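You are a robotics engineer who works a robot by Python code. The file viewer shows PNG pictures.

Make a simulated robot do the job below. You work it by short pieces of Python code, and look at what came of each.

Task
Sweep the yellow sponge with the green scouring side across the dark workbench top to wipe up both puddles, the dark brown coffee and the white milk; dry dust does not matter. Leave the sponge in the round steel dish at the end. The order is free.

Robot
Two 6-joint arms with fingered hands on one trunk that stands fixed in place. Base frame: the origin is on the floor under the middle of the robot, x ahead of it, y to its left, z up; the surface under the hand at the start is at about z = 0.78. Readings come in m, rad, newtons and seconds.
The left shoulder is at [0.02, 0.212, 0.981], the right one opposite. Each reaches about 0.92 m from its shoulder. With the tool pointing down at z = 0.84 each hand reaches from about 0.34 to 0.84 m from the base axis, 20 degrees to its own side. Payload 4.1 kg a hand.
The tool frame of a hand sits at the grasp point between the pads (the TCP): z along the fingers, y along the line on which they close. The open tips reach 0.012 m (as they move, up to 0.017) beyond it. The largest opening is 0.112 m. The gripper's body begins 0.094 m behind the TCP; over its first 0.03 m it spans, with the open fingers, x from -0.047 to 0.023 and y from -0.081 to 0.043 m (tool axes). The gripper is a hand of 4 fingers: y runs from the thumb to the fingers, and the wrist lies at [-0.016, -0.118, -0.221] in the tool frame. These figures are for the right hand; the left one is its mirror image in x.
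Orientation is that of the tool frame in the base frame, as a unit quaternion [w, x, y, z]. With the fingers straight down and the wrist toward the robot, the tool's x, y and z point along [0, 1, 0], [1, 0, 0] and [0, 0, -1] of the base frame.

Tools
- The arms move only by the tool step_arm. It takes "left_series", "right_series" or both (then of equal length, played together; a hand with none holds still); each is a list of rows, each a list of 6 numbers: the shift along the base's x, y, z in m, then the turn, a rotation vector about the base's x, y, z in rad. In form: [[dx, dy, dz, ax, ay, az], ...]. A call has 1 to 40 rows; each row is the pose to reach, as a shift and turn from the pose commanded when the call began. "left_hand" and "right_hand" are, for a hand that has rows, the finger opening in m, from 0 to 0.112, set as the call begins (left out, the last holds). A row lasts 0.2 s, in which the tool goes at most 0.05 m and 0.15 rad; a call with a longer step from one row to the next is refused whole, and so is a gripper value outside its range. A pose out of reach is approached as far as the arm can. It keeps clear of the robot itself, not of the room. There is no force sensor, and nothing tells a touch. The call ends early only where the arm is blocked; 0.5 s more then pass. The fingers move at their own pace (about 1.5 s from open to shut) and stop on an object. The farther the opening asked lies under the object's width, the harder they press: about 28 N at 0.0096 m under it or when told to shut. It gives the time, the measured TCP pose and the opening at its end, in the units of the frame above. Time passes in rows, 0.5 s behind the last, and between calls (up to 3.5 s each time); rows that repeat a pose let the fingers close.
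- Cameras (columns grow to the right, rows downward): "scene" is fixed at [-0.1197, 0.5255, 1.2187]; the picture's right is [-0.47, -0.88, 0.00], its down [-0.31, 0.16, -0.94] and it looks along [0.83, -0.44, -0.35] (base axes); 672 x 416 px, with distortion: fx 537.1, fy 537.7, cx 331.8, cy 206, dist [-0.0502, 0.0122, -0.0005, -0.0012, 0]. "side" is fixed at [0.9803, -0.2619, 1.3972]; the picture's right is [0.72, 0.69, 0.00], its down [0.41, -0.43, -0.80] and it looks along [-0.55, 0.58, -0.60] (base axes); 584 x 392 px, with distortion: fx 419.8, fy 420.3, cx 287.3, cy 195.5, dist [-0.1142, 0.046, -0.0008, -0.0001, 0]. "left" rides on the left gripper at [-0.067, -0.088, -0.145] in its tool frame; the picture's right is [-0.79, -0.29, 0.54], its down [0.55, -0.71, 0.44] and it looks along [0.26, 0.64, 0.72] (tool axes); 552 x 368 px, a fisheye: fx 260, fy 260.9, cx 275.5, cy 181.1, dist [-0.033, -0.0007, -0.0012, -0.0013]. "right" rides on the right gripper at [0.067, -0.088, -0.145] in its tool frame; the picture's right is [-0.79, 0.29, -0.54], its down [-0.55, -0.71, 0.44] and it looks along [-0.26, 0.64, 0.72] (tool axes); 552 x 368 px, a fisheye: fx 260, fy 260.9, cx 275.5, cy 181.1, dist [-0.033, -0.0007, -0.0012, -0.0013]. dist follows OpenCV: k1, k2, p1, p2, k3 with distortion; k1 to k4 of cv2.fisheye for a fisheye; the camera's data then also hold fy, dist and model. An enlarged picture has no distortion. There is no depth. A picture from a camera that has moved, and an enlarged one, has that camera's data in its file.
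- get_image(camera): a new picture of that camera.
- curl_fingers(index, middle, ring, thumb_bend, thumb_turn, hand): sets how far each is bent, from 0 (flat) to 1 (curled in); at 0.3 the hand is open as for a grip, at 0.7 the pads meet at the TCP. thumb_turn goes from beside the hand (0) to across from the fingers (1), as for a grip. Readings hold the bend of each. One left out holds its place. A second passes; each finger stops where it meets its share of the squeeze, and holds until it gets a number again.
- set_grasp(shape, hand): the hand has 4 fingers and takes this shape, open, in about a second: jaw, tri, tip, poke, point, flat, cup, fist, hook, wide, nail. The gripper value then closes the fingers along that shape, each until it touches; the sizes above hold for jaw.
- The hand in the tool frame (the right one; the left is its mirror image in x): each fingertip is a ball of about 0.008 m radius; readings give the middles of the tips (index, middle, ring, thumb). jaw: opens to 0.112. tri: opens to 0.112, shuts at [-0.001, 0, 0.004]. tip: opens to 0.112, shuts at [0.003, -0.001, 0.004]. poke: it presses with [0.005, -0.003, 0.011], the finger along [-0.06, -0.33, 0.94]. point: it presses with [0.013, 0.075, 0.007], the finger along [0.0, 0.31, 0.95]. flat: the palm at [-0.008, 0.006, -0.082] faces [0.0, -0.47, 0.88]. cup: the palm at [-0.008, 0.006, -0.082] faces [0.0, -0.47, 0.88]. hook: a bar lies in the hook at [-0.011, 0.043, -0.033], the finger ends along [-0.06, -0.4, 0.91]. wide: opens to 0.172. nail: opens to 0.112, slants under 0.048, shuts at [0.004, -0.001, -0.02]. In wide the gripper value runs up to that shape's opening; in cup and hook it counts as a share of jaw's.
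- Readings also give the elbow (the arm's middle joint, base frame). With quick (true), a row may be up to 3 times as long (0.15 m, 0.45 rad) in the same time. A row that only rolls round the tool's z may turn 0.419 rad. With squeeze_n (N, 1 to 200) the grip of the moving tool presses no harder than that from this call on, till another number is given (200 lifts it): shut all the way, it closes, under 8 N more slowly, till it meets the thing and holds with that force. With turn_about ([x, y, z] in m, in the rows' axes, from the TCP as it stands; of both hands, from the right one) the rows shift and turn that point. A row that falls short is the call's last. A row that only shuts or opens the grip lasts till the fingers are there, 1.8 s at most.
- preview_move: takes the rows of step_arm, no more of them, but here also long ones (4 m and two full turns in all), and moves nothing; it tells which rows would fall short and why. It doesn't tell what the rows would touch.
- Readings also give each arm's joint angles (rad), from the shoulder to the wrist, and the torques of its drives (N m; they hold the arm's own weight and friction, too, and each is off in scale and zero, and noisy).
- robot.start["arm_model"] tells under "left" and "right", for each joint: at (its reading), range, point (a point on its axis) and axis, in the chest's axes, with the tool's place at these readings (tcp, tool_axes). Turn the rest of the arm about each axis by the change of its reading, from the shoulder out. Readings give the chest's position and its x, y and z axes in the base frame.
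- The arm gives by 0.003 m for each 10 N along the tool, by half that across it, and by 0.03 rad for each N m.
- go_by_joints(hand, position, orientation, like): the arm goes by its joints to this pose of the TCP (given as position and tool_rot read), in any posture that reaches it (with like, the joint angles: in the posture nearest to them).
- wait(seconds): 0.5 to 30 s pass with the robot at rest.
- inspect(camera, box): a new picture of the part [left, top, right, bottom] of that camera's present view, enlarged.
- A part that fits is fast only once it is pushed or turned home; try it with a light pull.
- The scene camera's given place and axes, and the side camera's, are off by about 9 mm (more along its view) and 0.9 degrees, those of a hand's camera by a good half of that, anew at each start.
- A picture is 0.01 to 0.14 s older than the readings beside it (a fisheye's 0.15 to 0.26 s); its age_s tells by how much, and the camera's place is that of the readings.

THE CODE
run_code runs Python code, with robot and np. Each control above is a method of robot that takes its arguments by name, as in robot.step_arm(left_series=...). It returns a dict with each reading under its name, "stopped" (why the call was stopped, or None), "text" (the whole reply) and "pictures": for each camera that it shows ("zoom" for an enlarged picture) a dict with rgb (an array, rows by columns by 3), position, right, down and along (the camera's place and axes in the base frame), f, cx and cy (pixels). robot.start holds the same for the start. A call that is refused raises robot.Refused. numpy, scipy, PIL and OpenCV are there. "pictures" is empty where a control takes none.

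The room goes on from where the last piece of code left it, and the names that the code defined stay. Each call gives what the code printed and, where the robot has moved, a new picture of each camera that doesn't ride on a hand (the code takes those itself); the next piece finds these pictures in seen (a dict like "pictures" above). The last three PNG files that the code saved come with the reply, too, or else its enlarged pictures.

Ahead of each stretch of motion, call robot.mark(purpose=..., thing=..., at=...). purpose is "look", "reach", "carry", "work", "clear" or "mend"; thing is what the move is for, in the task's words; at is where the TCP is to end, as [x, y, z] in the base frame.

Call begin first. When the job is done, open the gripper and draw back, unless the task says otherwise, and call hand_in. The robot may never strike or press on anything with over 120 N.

Request:
begin()

```text
The code runs in /workdir/runs/start0.
time: 0.0
left_position: [0.3842, 0.4156, 1.0812]
left_tool_rot: [0.0, 0.54, 0.842, 0.0]
left_grip_width: 0.1115
left_shape: jaw
left_bend: [0.3, 0.3, 0.3, 0.3, 0.97]
left_fingertips: [[-0.0121, 0.0629, 0.0042], [0.011, 0.0638, 0.0046], [0.0346, 0.0642, 0.0005], [0.0, -0.0638, 0.0019]]
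left_joint angles: [0.028, -0.209, 0.0, 2.105, -0.831, 0.735, 0.784]
left_joint torques: [-1.79, -5.59, 0.53, -6.23, -1.22, -0.71, -0.09]
left_elbow: [-0.0244, 0.3363, 1.3273]
right_position: [0.5038, 0.0001, 1.0533]
right_tool_rot: [0.001, 0.539, 0.842, 0.0]
right_grip_width: 0.1117
right_shape: jaw
right_bend: [0.3, 0.3, 0.3, 0.3, 0.97]
right_fingertips: [[0.0117, 0.0636, 0.0037], [-0.0105, 0.0641, 0.0041], [-0.0339, 0.0633, -0.0007], [0.0001, -0.0644, 0.0013]]
right_joint angles: [-0.665, 0.396, 0.0, 1.801, -0.695, 0.609, 0.641]
right_joint torques: [-2.96, -10.65, -0.59, -5.4, -1.24, -0.63, 0.04]
right_elbow: [0.1555, -0.22, 1.3265]
chest position: [-0.0005, -0.0007, 0.9817]
chest axes: [[1.0, 0.0, 0.0], [0.0, 1.0, 0.0], [0.0, 0.0, 1.0]]
at 0 s; pictures: scene, side
```

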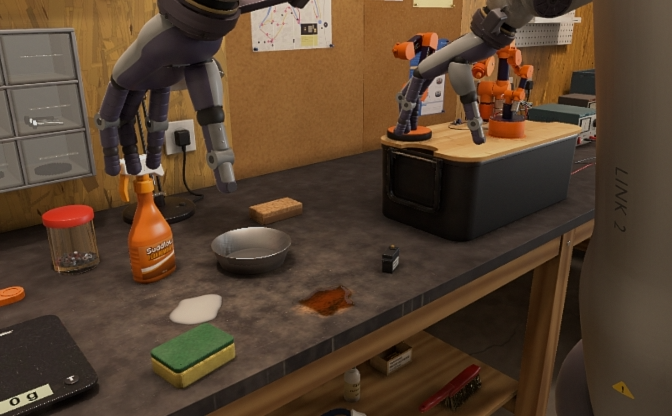

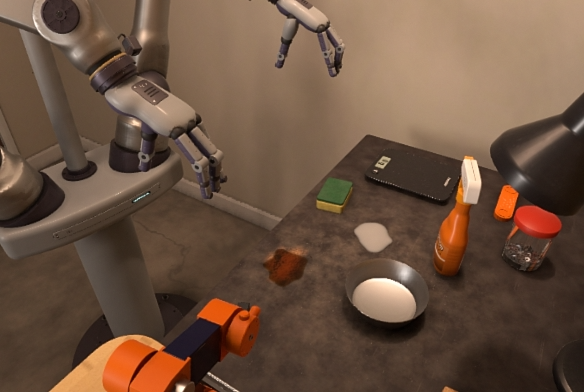

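```python
import cv2, json
from PIL import Image
print(robot.start.keys())
for k,v in robot.start['pictures'].items():
    print(k,{a:(b if a!='rgb' else b.shape) for a,b in v.items()})
print(robot.start['arm_model'])
z1=robot.inspect(camera='scene',box=[120,200,380,400])
z2=robot.inspect(camera='side',box=[240,150,460,340])
for z in (z1,z2):
    print({a:(b if a!='rgb' else b.shape) for a,b in z['pictures']['zoom'].items()})
```

```text
dict_keys(['stopped', 'text', 'time', 'left_position', 'left_tool_rot', 'left_grip_width', 'left_shape', 'left_bend', 'left_fingertips', 'left_joint angles', 'left_joint torques', 'left_elbow', 'right_position', 'right_tool_rot', 'right_grip_width', 'right_shape', 'right_bend', 'right_fingertips', 'right_joint angles', 'right_joint torques', 'right_elbow', 'chest position', 'chest axes', 'pictures', 'arm_model'])
scene {'position': array([-0.1197,  0.5255,  1.2187]), 'right': array([-0.4709, -0.8822,  0.    ]), 'down': array([-0.3078,  0.1643, -0.9371]), 'along': array([ 0.8267, -0.4413, -0.349 ]), 'f': 537.1, 'cx': 331.8, 'cy': 206.0, 'fy': 537.7, 'dist': array([-0.0502,  0.0122, -0.0005, -0.0012,  0.    ]), 'model': 'radial', 'age_s': 0.042, 'rgb': (416, 672, 3)}
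right {'position': array([0.394 , 0.0219, 1.2004]), 'right': array([ 0.5928, -0.5991,  0.5382]), 'down': array([-0.4131, -0.7999, -0.4354]), 'along': array([ 0.6913,  0.0357, -0.7217]), 'f': 260.0, 'cx': 275.5, 'cy': 181.1, 'fy': 260.9, 'dist': array([-0.033 , -0.0007, -0.0012, -0.0013]), 'model': 'fisheye', 'age_s': 0.171, 'rgb': (368, 552, 3)}
left {'position': array([0.3298, 0.3188, 1.2247]), 'right': array([ 0.071 , -0.8394, -0.5388]), 'down': array([-0.8766,  0.2052, -0.4352]), 'along': array([ 0.4759,  0.5033, -0.7213]), 'f': 260.0, 'cx': 275.5, 'cy': 181.1, 'fy': 260.9, 'dist': array([-0.033 , -0.0007, -0.0012, -0.0013]), 'model': 'fisheye', 'age_s': 0.225, 'rgb': (368, 552, 3)}
side {'position': array([ 0.9803, -0.2619,  1.3972]), 'right': array([0.7232, 0.6906, 0.    ]), 'down': array([ 0.414 , -0.4336, -0.8004]), 'along': array([-0.5528,  0.5788, -0.5995]), 'f': 419.8, 'cx': 287.3, 'cy': 195.5, 'fy': 420.3, 'dist': array([-1.142e-01,  4.600e-02, -8.000e-04, -1.000e-04,  0.000e+00]), 'model': 'radial', 'age_s': 0.047, 'rgb': (392, 584, 3)}
{'left': {'at': [0.02827, -0.20996, 0.0, 2.10417, -0.8306, 0.73409, 0.78313], 'range': [[-2.25147, 2.25147], [-1.46608, 2.05949], [0.0, 0.0], [0.03491, 2.56563], [-2.86234, 2.86234], [-2.00713, 2.00713], [-3.00197, 3.00197]], 'point': [[0.02, 0.1566, -0.1514], [0.02, 0.2119, 0.0], [-0.0033, 0.2488, 0.1028], [-0.022, 0.3382, 0.3495], [0.0747, 0.3428, 0.3541], [0.2691, 0.3819, 0.3219], [0.3073, 0.3995, 0.2659]], 'axis': [[0.0, 0.3429, 0.9394], [-0.0283, 0.939, -0.3428], [0.0, 0.0, 0.0], [-0.0283, 0.939, -0.3428], [-0.9478, 0.0837, 0.3077], [0.2154, 0.8796, 0.4242], [-0.5462, -0.2516, 0.799]], 'slides': [False, False, False, False, False, False, False], 'tcp': [0.3833, 0.4163, 0.1004], 'tool_axes': [[-0.4185, 0.9082, 0.0], [0.9082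, 0.4185, -0.0006], [-0.0006, -0.0003, -1.0]]}, 'right': {'at': [-0.66532, 0.39532, 0.0, 1.80153, -0.69464, 0.60895, 0.64019], 'range': [[-2.25147, 2.25147], [-1.46608, 2.05949], [0.0, 0.0], [0.03491, 2.56563], [-2.86234, 2.86234], [-2.00713, 2.00713], [-3.00197, 3.00197]], 'point': [[0.02, -0.1566, -0.1514], [0.02, -0.2119, 0.0], [0.0538, -0.2223, 0.1059], [0.1592, -0.2223, 0.347], [0.2332, -0.1598, 0.3451], [0.403, -0.0647, 0.2952], [0.4413, -0.0471, 0.2393]], 'axis': [[0.0, 0.3429, -0.9394], [-0.6174, 0.739, 0.2698], [0.0, 0.0, 0.0], [-0.6174, 0.739, 0.2698], [0.6375, 0.6709, -0.3789], [-0.7694, 0.528, -0.3594], [0.5463, 0.2524, -0.7987]], 'slides': [False, False, False, False, False, False, False], 'tcp': [0.5034, -0.0002, 0.0739], 'tool_axes': [[-0.4194, 0.9078, 0.0], [0.9078, 0.4194, 0.0], [0.0, 0.0, -1.0]]}}
{'position': array([-0.1197,  0.5255,  1.2187]), 'right': array([-0.4709, -0.8822,  0.    ]), 'down': array([-0.3078,  0.1643, -0.9371]), 'along': array([ 0.8267, -0.4413, -0.349 ]), 'f': 1103.7, 'cx': 506.1, 'cy': 12.2, 'age_s': 0.042, 'rgb': (416, 672, 3)}
{'position': array([ 0.9803, -0.2619,  1.3972]), 'right': array([0.7232, 0.6906, 0.    ]), 'down': array([ 0.414 , -0.4336, -0.8004]), 'along': array([-0.5528,  0.5788, -0.5995]), 'f': 840.9, 'cx': 161.4, 'cy': 92.6, 'age_s': 0.047, 'rgb': (391, 584, 3)}
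at 0 s; pictures: 002_zoom.png, 003_zoom.png
```

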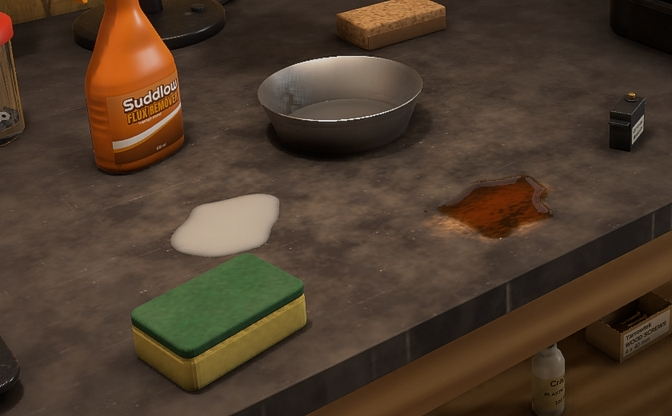

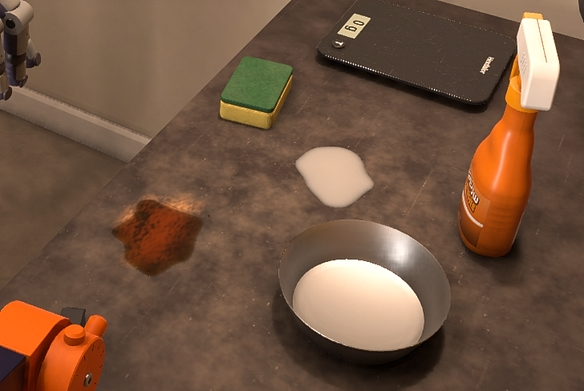

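```python
def save(p,name,scale=1):
    im=Image.fromarray(p['rgb'])
    if scale!=1: im=im.resize((int(im.width*scale),int(im.height*scale)),Image.LANCZOS)
    im.save(name)
zs_sc=robot.inspect(camera='scene',box=[135,310,255,400])['pictures']['zoom']
zs_si=robot.inspect(camera='side',box=[290,165,390,225])['pictures']['zoom']
save(zs_sc,'a.png',1.5); save(zs_si,'b.png',1.5)
L0=robot.get_image(camera='left')['pictures']['left']
R0=robot.get_image(camera='right')['pictures']['right']
Image.fromarray(np.vstack([L0['rgb'],R0['rgb']])).resize((1104,1472),Image.LANCZOS).save('c.png')
for z in (zs_sc,zs_si): print({a:(b if a!='rgb' else b.shape) for a,b in z.items()})
```

```text
{'position': array([-0.1197,  0.5255,  1.2187]), 'right': array([-0.4709, -0.8822,  0.    ]), 'down': array([-0.3078,  0.1643, -0.9371]), 'along': array([ 0.8267, -0.4413, -0.349 ]), 'f': 2427.5, 'cx': 959.7, 'cy': -470.9, 'age_s': 0.042, 'rgb': (416, 672, 3)}
{'position': array([ 0.9803, -0.2619,  1.3972]), 'right': array([0.7232, 0.6906, 0.    ]), 'down': array([ 0.414 , -0.4336, -0.8004]), 'along': array([-0.5528,  0.5788, -0.5995]), 'f': 2434.4, 'cx': -15.9, 'cy': 198.4, 'age_s': 0.047, 'rgb': (391, 584, 3)}
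at 0 s; pictures: a.png, b.png, c.png
```

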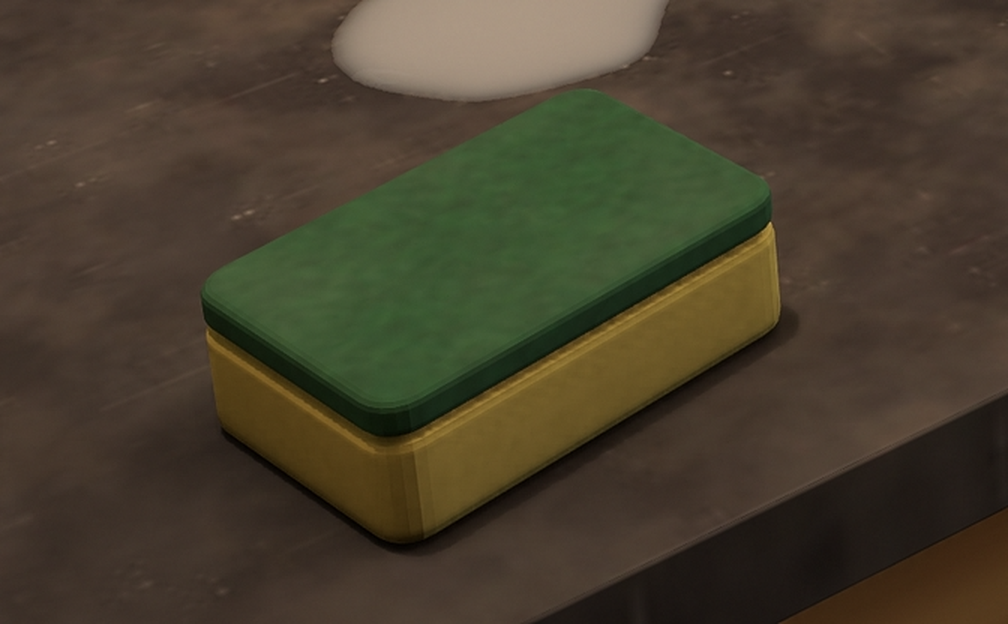

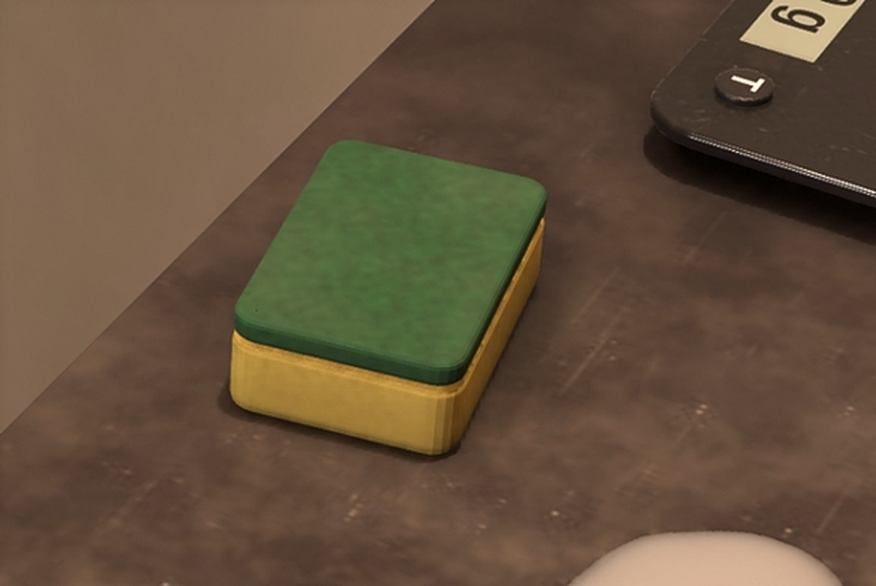

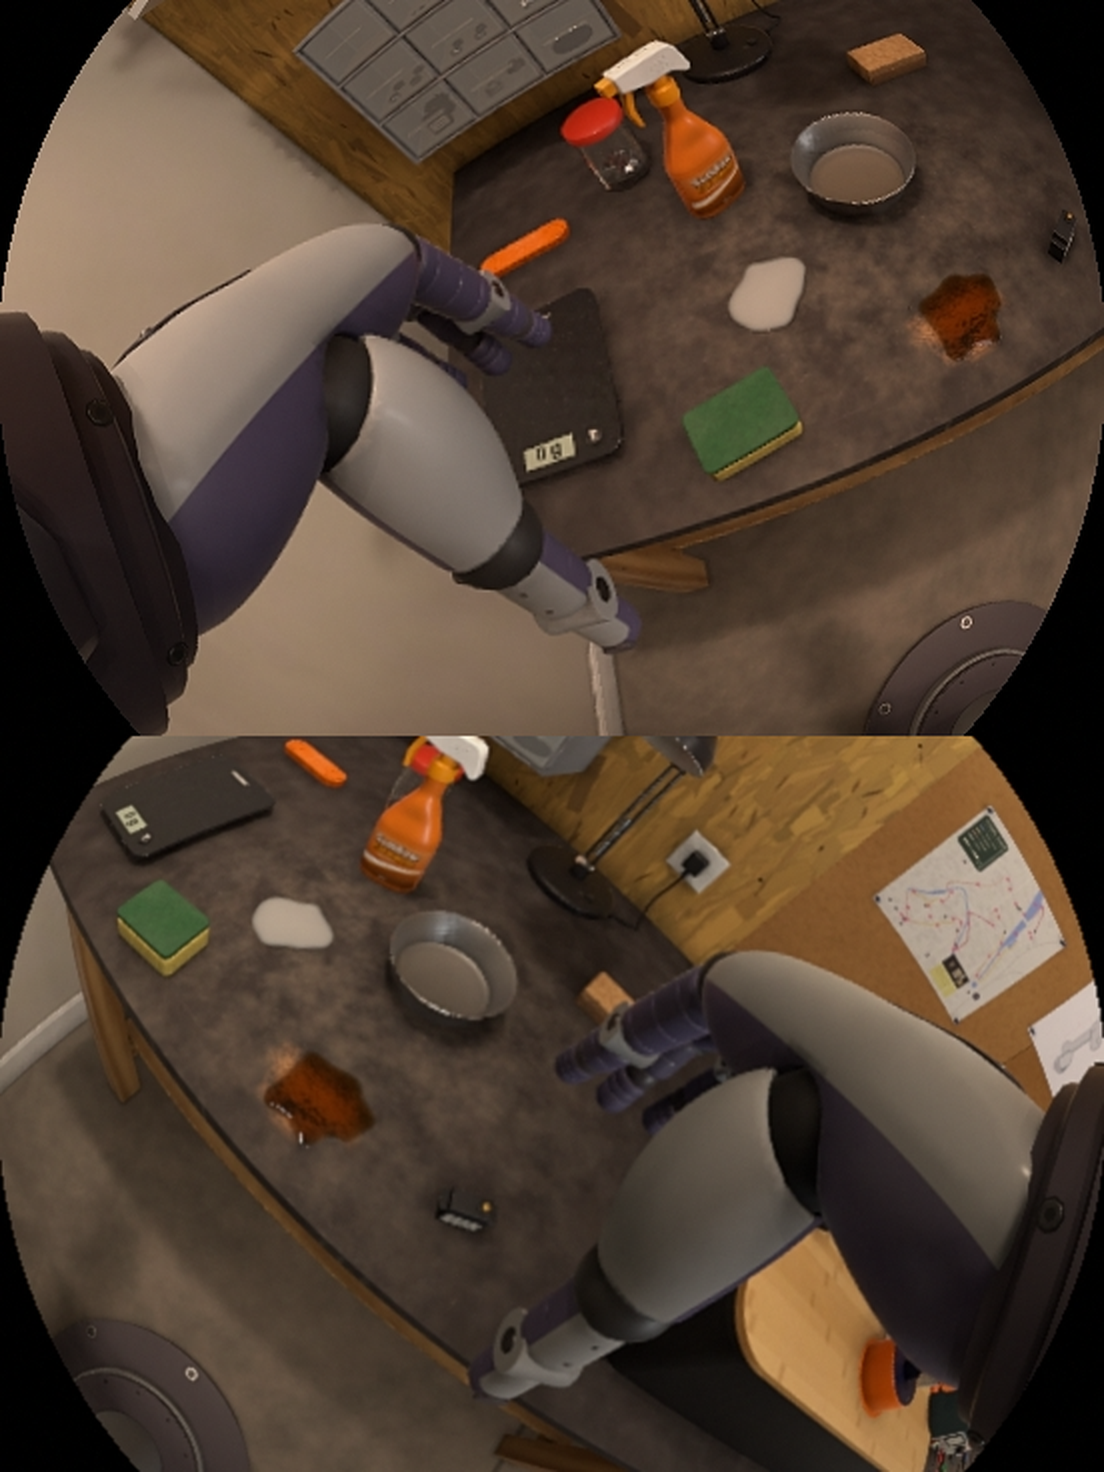

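```python
zs_L=robot.inspect(camera='left',box=[325,172,421,252])['pictures']['zoom']
zs_R=robot.inspect(camera='right',box=[40,60,130,130])['pictures']['zoom']
save(zs_L,'a.png',1.5); save(zs_R,'b.png',1.5)
for z in (zs_L,zs_R): print({a:(b if a!='rgb' else b.shape) for a,b in z.items()})
```

```text
{'position': array([0.3298, 0.3188, 1.2247]), 'right': array([ 0.071 , -0.8394, -0.5388]), 'down': array([-0.8766,  0.2052, -0.4352]), 'along': array([ 0.4759,  0.5033, -0.7213]), 'f': 1190.7, 'cx': -229.8, 'cy': 109.4, 'age_s': 0.225, 'rgb': (552, 552, 3)}
{'position': array([0.394 , 0.0219, 1.2004]), 'right': array([ 0.5928, -0.5991,  0.5382]), 'down': array([-0.4131, -0.7999, -0.4354]), 'along': array([ 0.6913,  0.0357, -0.7217]), 'f': 580.2, 'cx': 926.7, 'cy': 578.8, 'age_s': 0.171, 'rgb': (552, 552, 3)}
at 0 s; pictures: a.png, b.png
```

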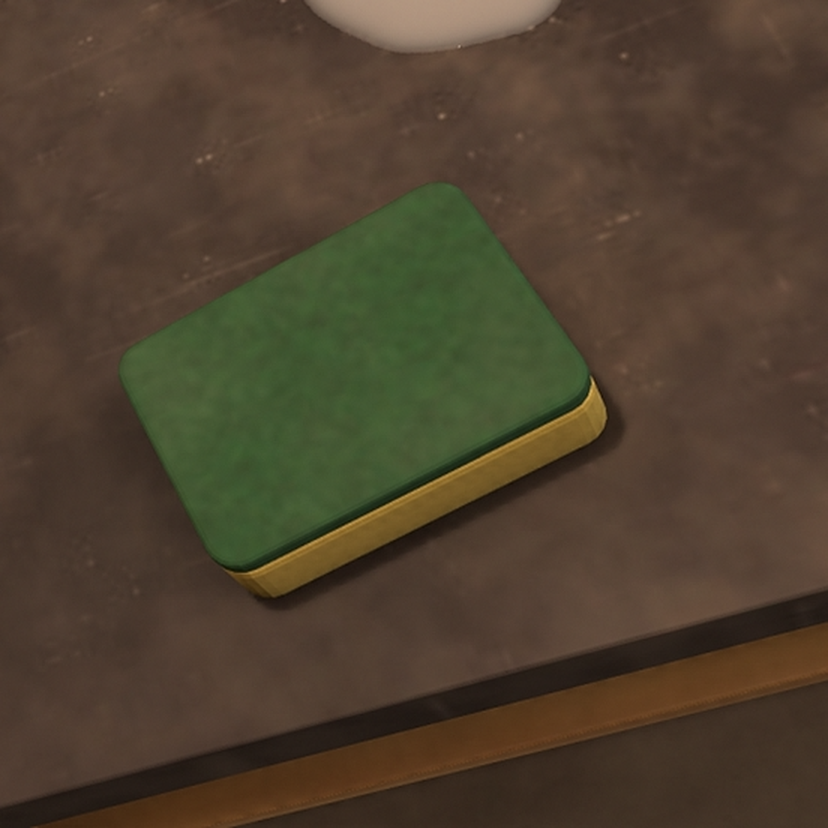

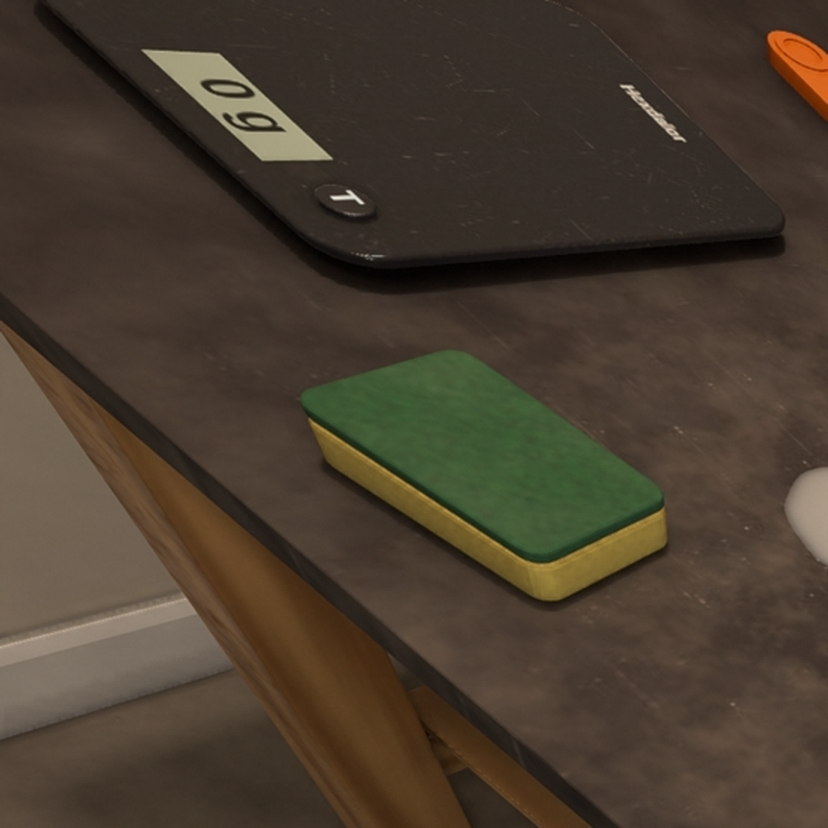

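```python
from scipy.spatial.transform import Rotation as Rot
from scipy.optimize import least_squares
def cam_R(p): return np.array([p['right'],p['down'],p['along']],float)
def proj(p,X,corr=None):
    X=np.asarray(X,float); sh=X.shape[:-1]; X=X.reshape(-1,3)
    R=cam_R(p); c=np.array(p['position'],float)
    if corr is not None:
        c=c+R.T@corr[:3]; R=Rot.from_rotvec(corr[3:6]).as_matrix()@R
    Y=(X-c)@R.T
    f=p['f']; fy=p.get('fy',f)
    m=p.get('model',None)
    if m=='fisheye':
        r=np.hypot(Y[:,0],Y[:,1]); th=np.arctan2(r,Y[:,2]); k=p['dist']
        td=th*(1+k[0]*th**2+k[1]*th**4+k[2]*th**6+k[3]*th**8)
        x=Y[:,0]/np.maximum(r,1e-9)*td; y=Y[:,1]/np.maximum(r,1e-9)*td
    else:
        x=Y[:,0]/Y[:,2]; y=Y[:,1]/Y[:,2]
        if m=='radial':
            k1,k2,p1,p2,k3=p['dist']; r2=x*x+y*y; s=1+k1*r2+k2*r2**2+k3*r2**3
            x,y=x*s+2*p1*x*y+p2*(r2+2*x*x), y*s+p1*(r2+2*y*y)+2*p2*x*y
    return np.stack([f*x+p['cx'],fy*y+p['cy']],-1).reshape(sh+(2,))
def ray(p,uv,corr=None):
    uv=np.asarray(uv,float).reshape(-1,2)
    f=p['f']; fy=p.get('fy',f); m=p.get('model',None)
    K=np.array([[f,0,p['cx']],[0,fy,p['cy']],[0,0,1.]])
    if m=='fisheye':
        x=(uv[:,0]-p['cx'])/f; y=(uv[:,1]-p['cy'])/fy; td=np.hypot(x,y); th=td.copy(); k=p['dist']
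        for i in range(20): th=td/(1+k[0]*th**2+k[1]*th**4+k[2]*th**6+k[3]*th**8)
        d=np.stack([x/td*np.sin(th),y/td*np.sin(th),np.cos(th)],-1)
    elif m=='radial':
        n=cv2.undistortPoints(uv.reshape(-1,1,2),K,np.array(p['dist'])).reshape(-1,2)
        d=np.c_[n,np.ones(len(n))]
    else:
        d=np.c_[(uv[:,0]-p['cx'])/f,(uv[:,1]-p['cy'])/fy,np.ones(len(uv))]
    R=cam_R(p); c=np.array(p['position'],float)
    if corr is not None:
        c=c+R.T@corr[:3]; R=Rot.from_rotvec(corr[3:6]).as_matrix()@R
    d=d@R; d/=np.linalg.norm(d,axis=1,keepdims=True)
    return c,d
def onplane(p,uv,z,corr=None):
    c,d=ray(p,uv,corr); t=(z-c[2])/d[:,2]; return c+d*t[:,None]
def ortho(p,z=0.78,xr=(0.25,0.80),yr=(-0.15,0.60),res=0.001,corr=None):
    xs=np.arange(xr[1],xr[0],-res); ys=np.arange(yr[1],yr[0],-res)
    Yg,Xg=np.meshgrid(ys,xs)
    uv=proj(p,np.stack([Xg,Yg,np.full_like(Xg,z)],-1),corr).astype(np.float32)
    return cv2.remap(p['rgb'],uv[...,0],uv[...,1],cv2.INTER_CUBIC)
S0=robot.start['pictures']
ims=[ortho(S0[k]) for k in ('scene','side')]+[ortho(L0),ortho(R0)]
Image.fromarray(np.vstack([np.hstack(ims[:2]),np.hstack(ims[2:])])).save('a.png')
```

```text
at 0 s; pictures: a.png
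```

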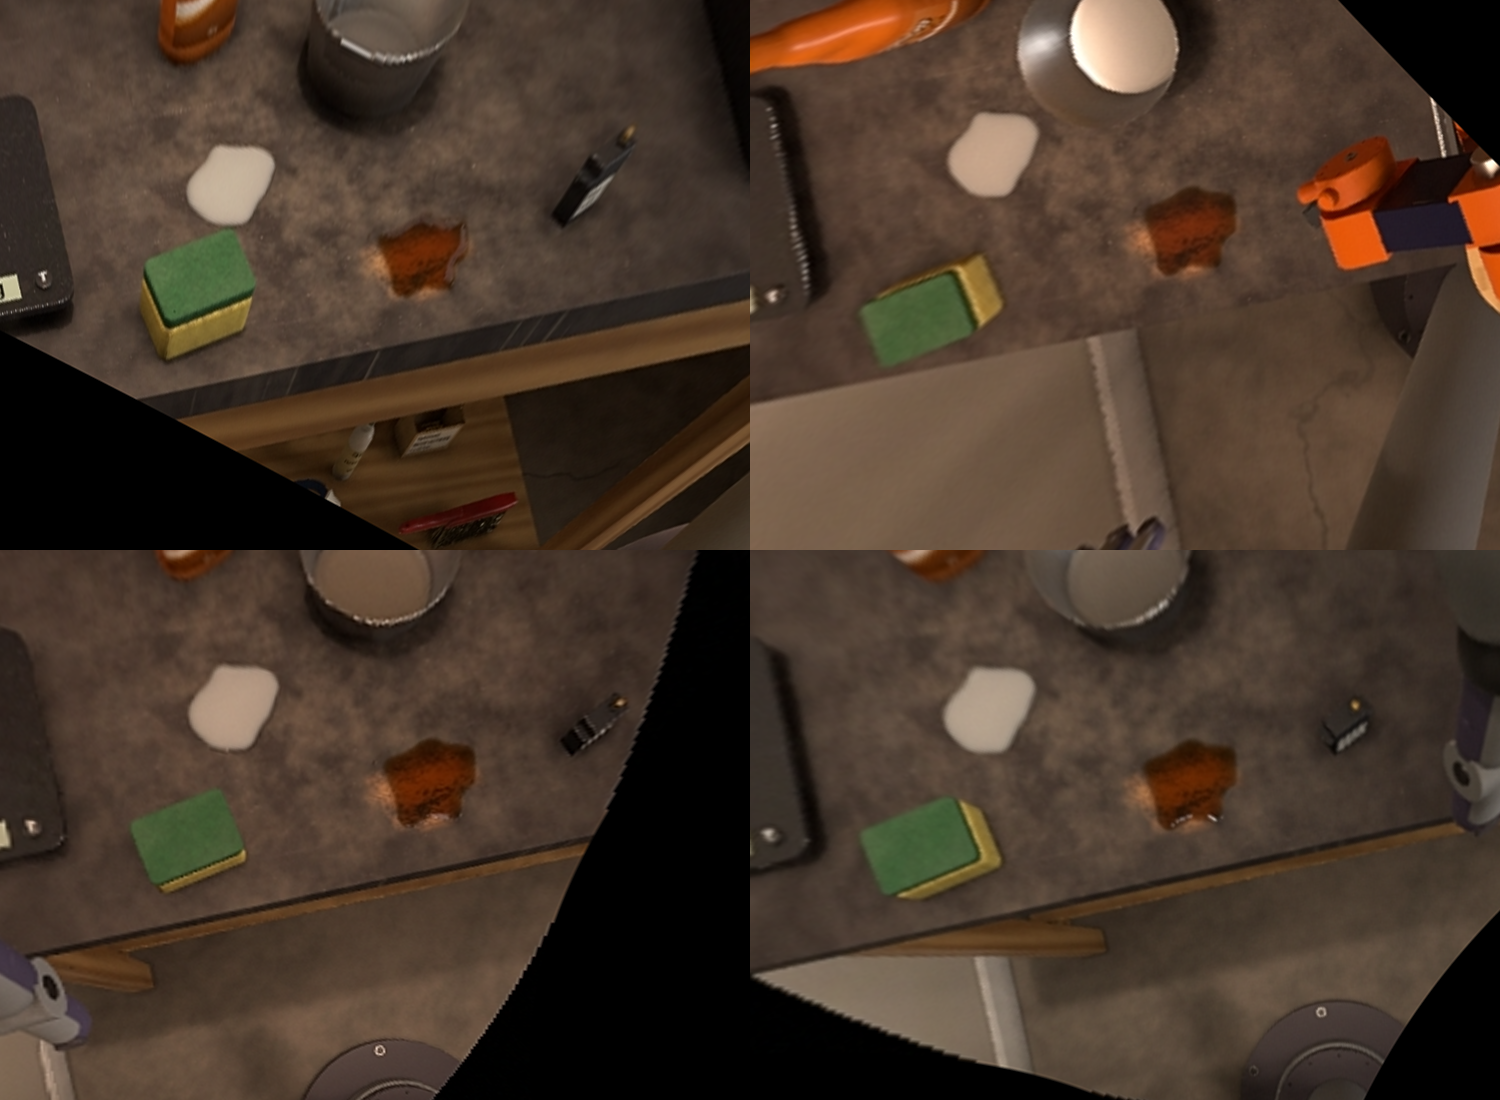

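```python
Z={}
Z['scene']=robot.inspect(camera='scene',box=[90,220,420,410])['pictures']['zoom']
Z['side']=robot.inspect(camera='side',box=[230,160,480,350])['pictures']['zoom']
Z['left']=robot.inspect(camera='left',box=[300,70,530,270])['pictures']['zoom']
Z['right']=robot.inspect(camera='right',box=[50,60,260,270])['pictures']['zoom']
XR=(0.38,0.86); YR=(0.0,0.58); RES=0.001
O={k:ortho(Z[k],0.78,XR,YR,RES) for k in Z}
Image.fromarray(np.vstack([np.hstack([O['scene'],O['side']]),np.hstack([O['left'],O['right']])])).save('a.png')
```

```text
at 0 s; pictures: a.png
```

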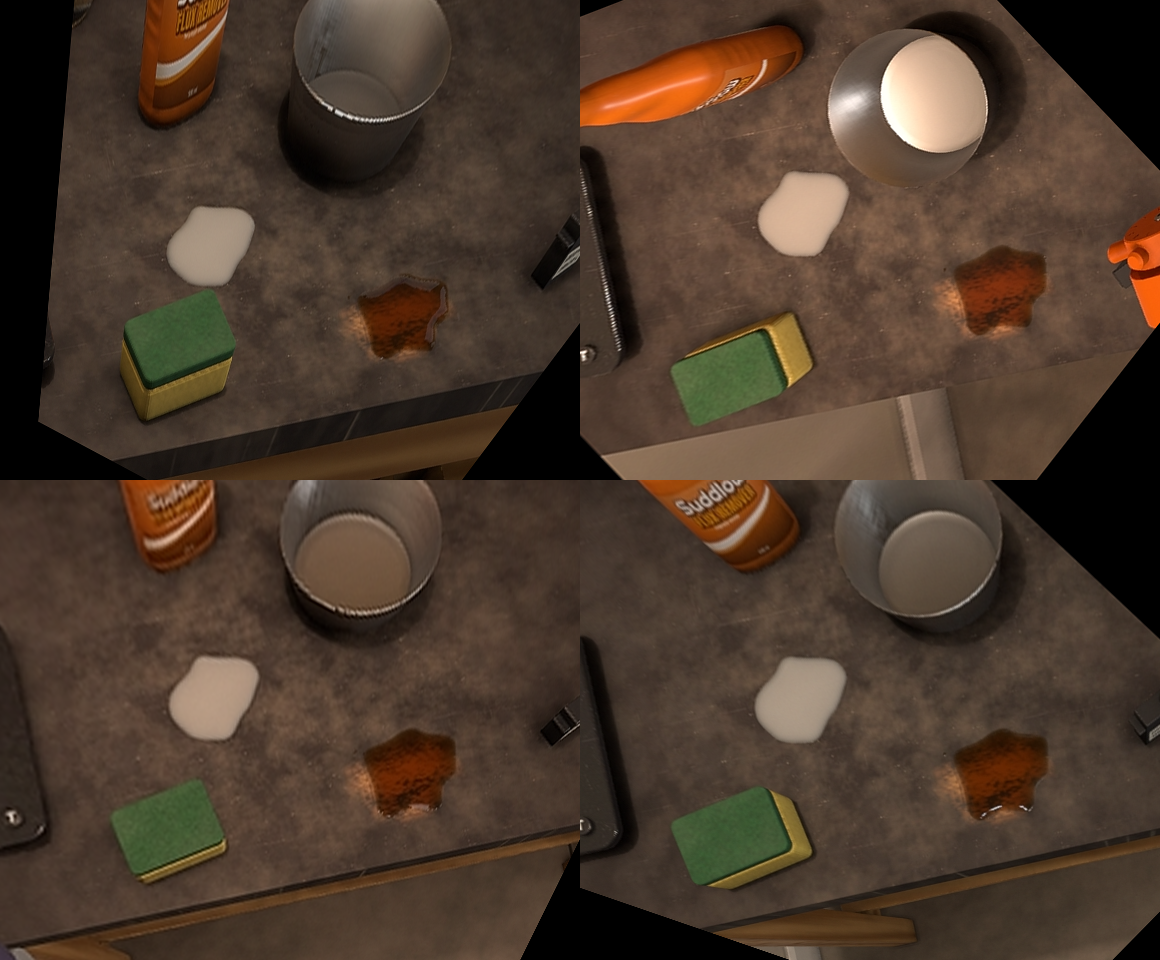

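```python
def hp(im):
    g=cv2.cvtColor(im,cv2.COLOR_RGB2GRAY).astype(np.float32)
    g=np.log(g+8)
    return cv2.GaussianBlur(g,(0,0),1.2)-cv2.GaussianBlur(g,(0,0),10)
def pix2w(c,r,z=0.78,xr=XR,yr=YR,res=RES): return np.array([xr[1]-r*res,yr[1]-c*res,z])
def match(A,B,c,r,dc,dr,h=20,s=10):
    T=A[r-h:r+h+1,c-h:c+h+1]
    r0=r+dr-h-s; c0=c+dc-h-s
    if r0<0 or c0<0: return None
    W=B[r0:r+dr+h+s+1,c0:c+dc+h+s+1]
    if W.shape!=(2*(h+s)+1,)*2 or T.shape!=(2*h+1,)*2: return None
    M=cv2.matchTemplate(W,T,cv2.TM_CCOEFF_NORMED)
    _,mx,_,(i,j)=cv2.minMaxLoc(M)
    if i in(0,2*s) or j in (0,2*s): return None
    fi=i+0.5*(M[j,i-1]-M[j,i+1])/(M[j,i-1]-2*M[j,i]+M[j,i+1]); fj=j+0.5*(M[j-1,i]-M[j+1,i])/(M[j-1,i]-2*M[j,i]+M[j+1,i])
    return c+dc-s+fi,r+dr-s+fj,mx
H={k:hp(O[k]) for k in O}
init={'scene':(-5,26),'side':(10,-5),'right':(8,2)}
tracks=[]
for r in range(30,440,20):
    for c in range(70,540,20):
        pt=O['left'][r-20:r+21,c-20:c+21].astype(int)
        # exclude raised things
        if r> 440-(c-50)*0.16-35: continue
        if 85<c<255 and 270<r<425: continue
        if 250<c<470 and r<185: continue
        if 95<c<250 and r<120: continue
        t={'left':(c,r)}
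        for k,(dc,dr) in init.items():
            m=match(H['left'],H[k],c,r,dc,dr)
            if m and m[2]>0.7: t[k]=m[:2]
        if len(t)>=2: tracks.append(t)
print(len(tracks),{k:sum(k in t for t in tracks) for k in Z})
obs=[{k:proj(Z[k],pix2w(*v)) for k,v in t.items()} for t in tracks]
cams=['scene','side','left','right']
sig={'scene':(0.009,0.9),'side':(0.009,0.9),'left':(0.005,0.5),'right':(0.005,0.5)}
def tex_res(C,z):
    out=[]
    P={k:np.full((len(obs),3),np.nan) for k in cams}
    for k in cams:
        idx=[i for i,o in enumerate(obs) if k in o]
        P[k][idx]=onplane(Z[k],np.array([obs[i][k] for i in idx]),z,C[k])
    for k in cams:
        if k=='left': continue
        d=(P[k]-P['left'])[:,:2]; out.append(d[~np.isnan(d[:,0])].ravel()/0.0007)
    return np.concatenate(out)
def prior(C):
    return np.concatenate([np.r_[C[k][:3]/(sig[k][0]/1.5),C[k][3:]/np.radians(sig[k][1]/1.5)] for k in cams])
def f(x):
    C={k:x[6*i:6*i+6] for i,k in enumerate(cams)}
    r=tex_res(C,x[24]); r=np.sign(r)*np.sqrt(2*(np.sqrt(1+r*r)-1))*0.5
    return np.r_[r,prior(C),(x[24]-0.78)/0.01]
x0=np.r_[np.zeros(24),0.78]
s=least_squares(f,x0,x_scale=0.01)
C={k:s.x[6*i:6*i+6] for i,k in enumerate(cams)}; zt=s.x[24]
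print(zt,np.sqrt(np.diag(np.linalg.inv(s.jac.T@s.jac)))[24],np.median(abs(tex_res(C,zt)))*0.7)
for k in cams: print(k,np.round(C[k][:3]*1000,1),np.round(np.degrees(C[k][3:]),2))
def q2R(q): return Rot.from_quat([q[1],q[2],q[3],q[0]])
st=robot.start
tips={h:np.array(st[h+'_position'])+q2R(st[h+'_tool_rot']).apply(st[h+'_fingertips']) for h in('left','right')}
ims=[]
HZ={}
for cam,h,box in (('scene','left',[85,100,255,205]),('scene','right',[385,70,505,150]),('side','left',[265,25,355,85]),('side','right',[125,130,240,210])):
    z=robot.inspect(camera=cam,box=box)['pictures']['zoom']; HZ[cam,h]=z
    im=z['rgb'].copy()
    for P in tips[h]:
        uv=proj(z,P,C[cam]); d=np.linalg.norm(P-z['position'])
        cv2.circle(im,(int(uv[0]),int(uv[1])),int(z['f']*0.008/d),(0,255,0),1)
    print(cam,h,np.round(proj(z,tips[h],C[cam]),1))
    ims.append(im)
Image.fromarray(np.vstack(ims[:2])).save('a.png'); Image.fromarray(np.vstack(ims[2:])).save('b.png')
```

```text
229 {'scene': 208, 'side': 187, 'left': 229, 'right': 215}
0.7816519226148742 0.003237859138355854 0.15103517713052628
scene [ 4.5  0.1 -1.3] [-0.99 -0.02 -0.51]
side [3.5 0.2 1.1] [-0.22  0.43  0.25]
left [ 0.7 -1.9 -6. ] [ 0.09 -0.49  0.02]
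right [-4.2 -1.8  4.7] [ 0.1  -0.15 -0.32]
scene left [[269.2 247.7]
 [191.5 267.3]
 [105.5 271.5]
 [558.6 330.9]]
scene right [[100.  319.6]
 [134.8 308.7]
 [174.5 281.7]
 [519.6 357.1]]
side left [[432.7 312.8]
 [452.  291.5]
 [470.5 257.7]
 [ 93.6 252.1]]
side right [[480.3 237.6]
 [448.  278.8]
 [405.7 309.1]
 [ 99.2 175.7]]
at 0 s; pictures: a.png, b.png
```

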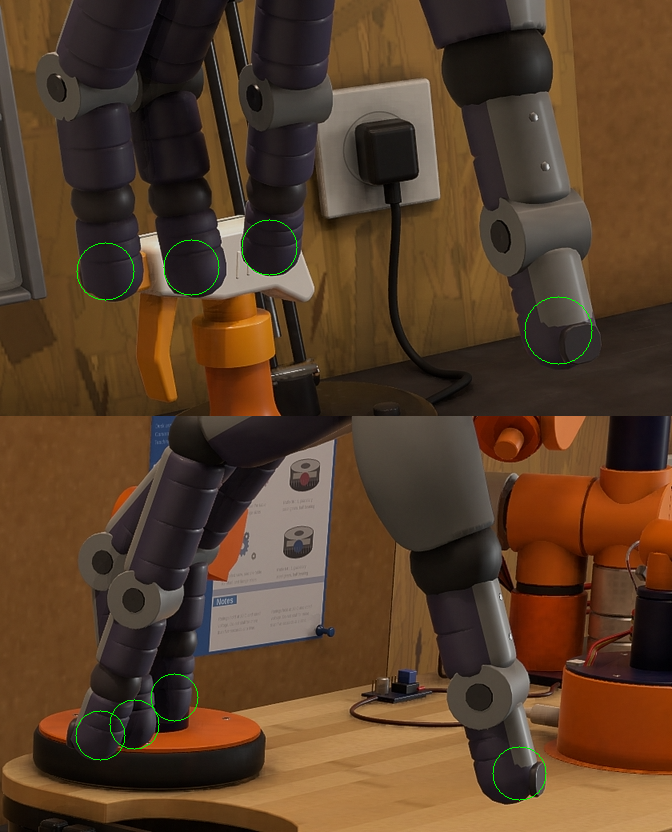

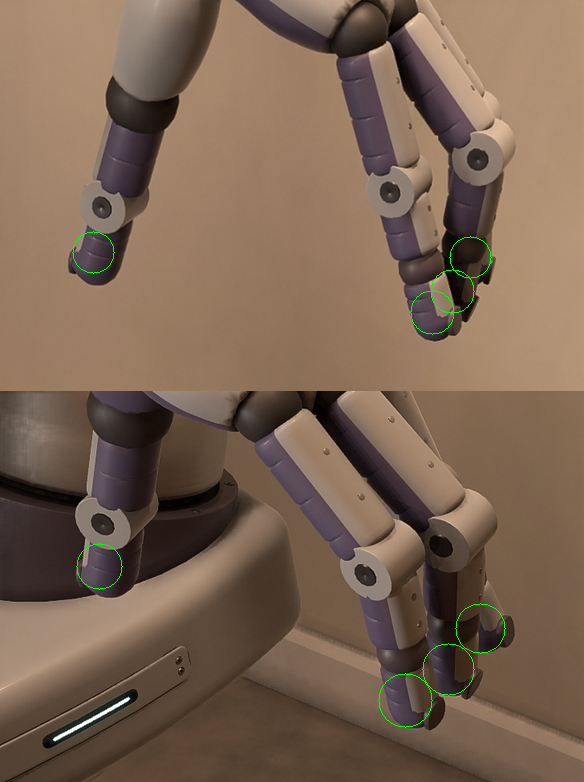

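```python
tipobs=[('scene','left',0,(270,246)),('scene','left',1,(193,266)),('scene','left',2,(106,270)),('scene','left',3,(553,333)),
('scene','right',0,(100,317)),('scene','right',2,(174,289)),('scene','right',3,(507,358)),
('side','left',0,(433,319)),('side','left',3,(98,263)),('side','right',0,(407,314)),('side','right',1,(451,286)),('side','right',3,(107,183))]
def f2(x):
    C={k:x[6*i:6*i+6] for i,k in enumerate(cams)}
    r=[]
    for cam,h,i,uv in tipobs:
        z=HZ[cam,h]; d=np.linalg.norm(tips[h][i]-z['position'])
        r+=list((proj(z,tips[h][i],C[cam])-uv)*d/z['f']/0.002)
    return np.r_[f(x),r]
s=least_squares(f2,s.x,x_scale=0.01)
C={k:s.x[6*i:6*i+6] for i,k in enumerate(cams)}; zt=s.x[24]
print(zt,np.sqrt(np.diag(np.linalg.inv(s.jac.T@s.jac)))[24],np.round(s.fun[-24:]*2,1))
for k in cams: print(k,np.round(C[k][:3]*1000,1),np.round(np.degrees(C[k][3:]),2))
# sponge: silhouette fit
SP={'scene':zs_sc,'side':zs_si,'left':zs_L,'right':zs_R}
def spmask(im):
    hsv=cv2.cvtColor(im,cv2.COLOR_RGB2HSV).astype(int)
    green=(hsv[...,0]>33)&(hsv[...,0]<85)&(hsv[...,1]>60)
    yel=(hsv[...,0]>=19)&(hsv[...,0]<=33)&(hsv[...,1]>140)&(hsv[...,2]>50)
    m=cv2.morphologyEx((green|yel).astype(np.uint8),cv2.MORPH_CLOSE,np.ones((7,7)))
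    m=cv2.morphologyEx(m,cv2.MORPH_OPEN,np.ones((5,5)))
    n,lab,stt,_=cv2.connectedComponentsWithStats(m); i=1+np.argmax(stt[1:,4])
    return (lab==i).astype(np.uint8)
def rrect(L,W,r=0.007):
    pts=[]
    for (sx,sy,a0) in ((1,1,0),(-1,1,90),(-1,-1,180),(1,-1,270)):
        for a in np.radians(np.linspace(a0,a0+90,6)):
            pts.append([sx*(L/2-r)+r*np.cos(a),sy*(W/2-r)+r*np.sin(a)])
    return np.array(pts)
def sp_pts(x,y,yaw,L,W,z0,z1):
    P=rrect(L,W)@np.array([[np.cos(yaw),np.sin(yaw)],[-np.sin(yaw),np.cos(yaw)]])+[x,y]
    return np.vstack([np.c_[P,np.full(len(P),z0)],np.c_[P,np.full(len(P),z1)]])
dirs=np.array([[np.cos(a),np.sin(a)] for a in np.linspace(0,2*np.pi,72,endpoint=False)])
sup={}
for k,p in SP.items():
    m=spmask(p['rgb']); ys,xs=np.nonzero(m); sup[k]=(np.c_[xs,ys]@dirs.T).max(0)
def g(x):
    P=sp_pts(*x); return np.concatenate([((proj(SP[k],P,C[k])@dirs.T).max(0)-sup[k])/SP[k]['f']*np.linalg.norm(P[0]-SP[k]['position'])*1000 for k in SP])
ss=least_squares(g,[0.5,0.41,np.radians(-68),0.09,0.06,zt,zt+0.03],x_scale=0.01,loss='soft_l1')
print(ss.x,np.degrees(ss.x[2]),np.std(ss.fun))
spx=ss.x
O2={k:ortho(Z[k],zt,XR,YR,RES,C[k]) for k in Z}
im=O2['left'].copy()
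hsv=cv2.cvtColor(O2['side'],cv2.COLOR_RGB2HSV).astype(int)
def biggest(m,at):
    n,lab=cv2.connectedComponents(m.astype(np.uint8)); return lab==lab[at[1],at[0]]
milk=biggest((hsv[...,2]>150)&(hsv[...,1]<100),(215,215))
hs2=cv2.cvtColor(O2['right'],cv2.COLOR_RGB2HSV).astype(int)
cof=biggest(cv2.morphologyEx((hs2[...,1]>150).astype(np.uint8),cv2.MORPH_CLOSE,np.ones((7,7))),(410,290))
PUD={}
for n,m in (('milk',milk),('cof',cof)):
    rr,cc=np.nonzero(m); P=np.c_[XR[1]-rr*RES,YR[1]-cc*RES]; PUD[n]=P
    print(n,P.mean(0),P.min(0),P.max(0),len(P))
    cs,_=cv2.findContours(m.astype(np.uint8),cv2.RETR_EXTERNAL,cv2.CHAIN_APPROX_NONE); cv2.drawContours(im,cs,-1,(0,255,255),1)
Image.fromarray(np.vstack([np.hstack([O2['scene'],O2['side']]),np.hstack([im,O2['right']])])).save('a.png')
```

```text
0.785477163353097 0.0010591730115577537 [  0.4   1.2   0.2   1.    0.5   1.    1.3  -0.    1.5   1.7   1.8  -1.4
   5.1   0.5   0.9   2.1  -1.    0.3  20.4 -17.4  -3.3   4.2  -5.2   3.9]
scene [ 6.6  0.2 -1.4] [-1.06  0.22 -0.5 ]
side [ 9.5 -7.3  5.5] [-0.11  0.84  0.25]
left [-1.2  1.5 -6.8] [ 0.06 -0.38  0.22]
right [-7.6 -4.5  2.5] [-0.01 -0.14 -0.2 ]
[ 0.4956298   0.40144493 -1.18497502  0.09270466  0.06273405  0.78725678
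  0.81597783] -67.8940674171796 0.5498309899910462
milk [0.63769296 0.36145928] [0.595 0.318] [0.678 0.405] 5452
cof [0.56448973 0.16484513] [0.519 0.119] [0.606 0.21 ] 5889
at 0 s; pictures: a.png
```

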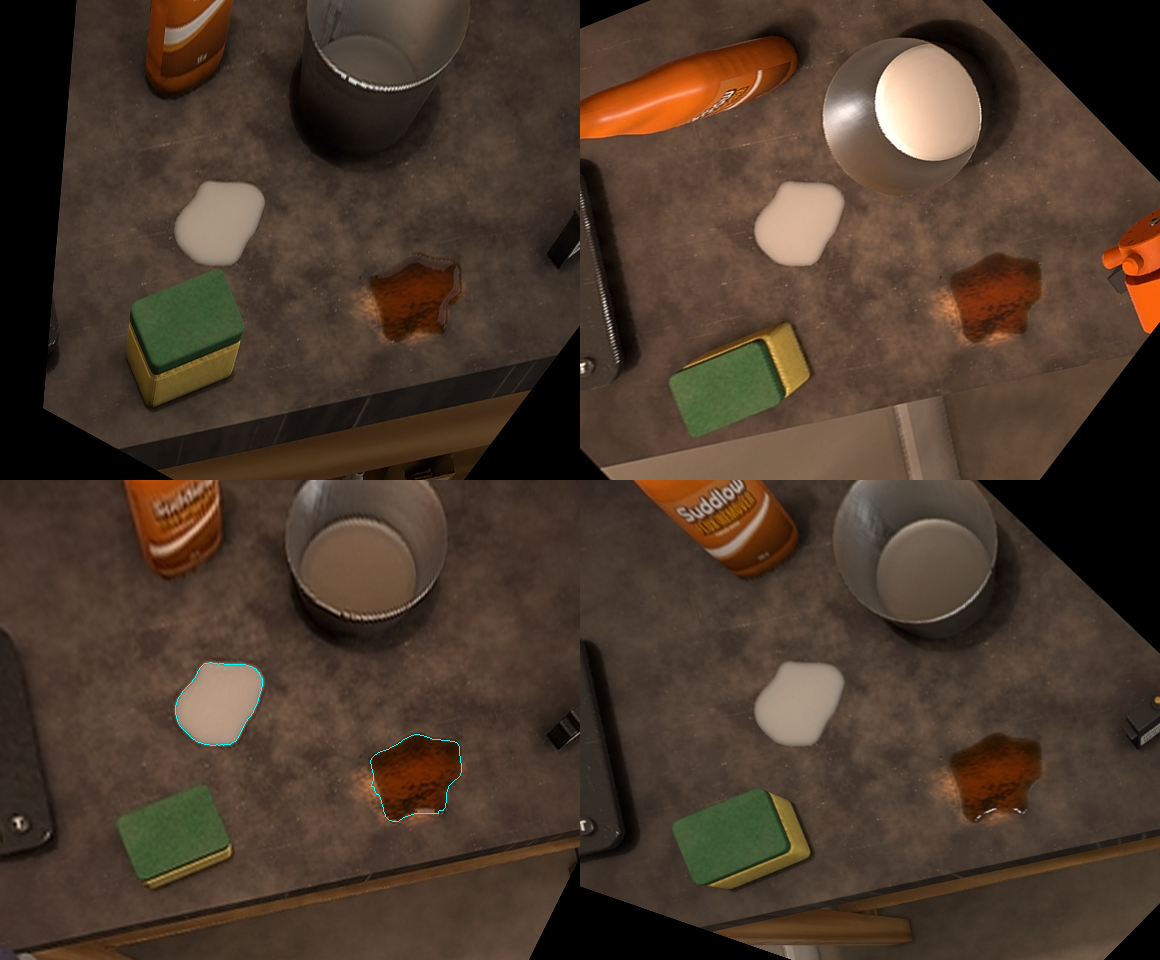

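```python
tipobs[9]=('side','right',2,(407,314))
s=least_squares(f2,s.x,x_scale=0.01)
C={k:s.x[6*i:6*i+6] for i,k in enumerate(cams)}; zt=s.x[24]
print(zt,np.sqrt(np.diag(np.linalg.inv(s.jac.T@s.jac)))[24],np.round(s.fun[-24:]*2,1))
for k in cams: print(k,np.round(C[k][:3]*1000,1),np.round(np.degrees(C[k][3:]),2))
ss=least_squares(g,spx,x_scale=0.01,loss='soft_l1'); spx=ss.x
print(ss.x,np.degrees(ss.x[2]),np.std(ss.fun))
O2={k:ortho(Z[k],zt,XR,YR,RES,C[k]) for k in Z}
hsv=cv2.cvtColor(O2['side'],cv2.COLOR_RGB2HSV).astype(int)
milk=biggest((hsv[...,2]>150)&(hsv[...,1]<100),(215,215))
hs2=cv2.cvtColor(O2['right'],cv2.COLOR_RGB2HSV).astype(int)
cof=biggest(cv2.morphologyEx((hs2[...,1]>150).astype(np.uint8),cv2.MORPH_CLOSE,np.ones((7,7))),(410,290))
for n,m in (('milk',milk),('cof',cof)):
    rr,cc=np.nonzero(m); P=np.c_[XR[1]-rr*RES,YR[1]-cc*RES]; PUD[n]=P
    print(n,P.mean(0),P.min(0),P.max(0),len(P))
zd_sc=robot.inspect(camera='scene',box=[195,215,310,285])['pictures']['zoom']
zd_si=robot.inspect(camera='side',box=[325,248,450,338])['pictures']['zoom']
save(zd_sc,'a.png'); save(zd_si,'b.png')
im=ortho(Z['left'],zt,(0.38,0.92),(0.0,0.62),0.0005,C['left'])
for x in np.arange(0.40,0.92,0.05):
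    r=int((0.92-x)/0.0005); cv2.line(im,(0,r),(im.shape[1],r),(90,90,160),1); cv2.putText(im,'%.2f'%x,(2,r-2),0,0.5,(255,255,0),1)
for y in np.arange(0.05,0.62,0.05):
    c=int((0.62-y)/0.0005); cv2.line(im,(c,0),(c,im.shape[0]),(90,90,160),1); cv2.putText(im,'%.2f'%y,(c+2,14),0,0.5,(255,255,0),1)
Image.fromarray(im).save('c.png')
```

```text
0.7822647043028867 0.0010627484210061638 [-0.1  0.8 -0.2  0.7  0.2  0.7  1.  -0.3 -1.   1.4 -1.  -1.7  2.2  0.3
  0.9 -0.2 -0.4 -1.9  0.6  0.2  0.1 -0.5 -1.2 -0.6]
scene [ 5.7  0.3 -4. ] [-1.02  0.01 -0.5 ]
side [ 3.8 -1.4 -0.3] [-0.22  0.52  0.24]
left [-0.3 -0.2 -7.7] [ 0.08 -0.49  0.06]
right [-4.5 -1.5  2.5] [ 0.09 -0.15 -0.3 ]
[ 0.49755213  0.40007466 -1.18734605  0.09348914  0.06322232  0.78412561
  0.81301302] -68.02991720789231 0.570550650196089
milk [0.64043012 0.35926819] [0.598 0.315] [0.681 0.404] 5552
cof [0.56630247 0.16135896] [0.52  0.115] [0.608 0.207] 5984
at 0 s; pictures: a.png, b.png, c.png
```

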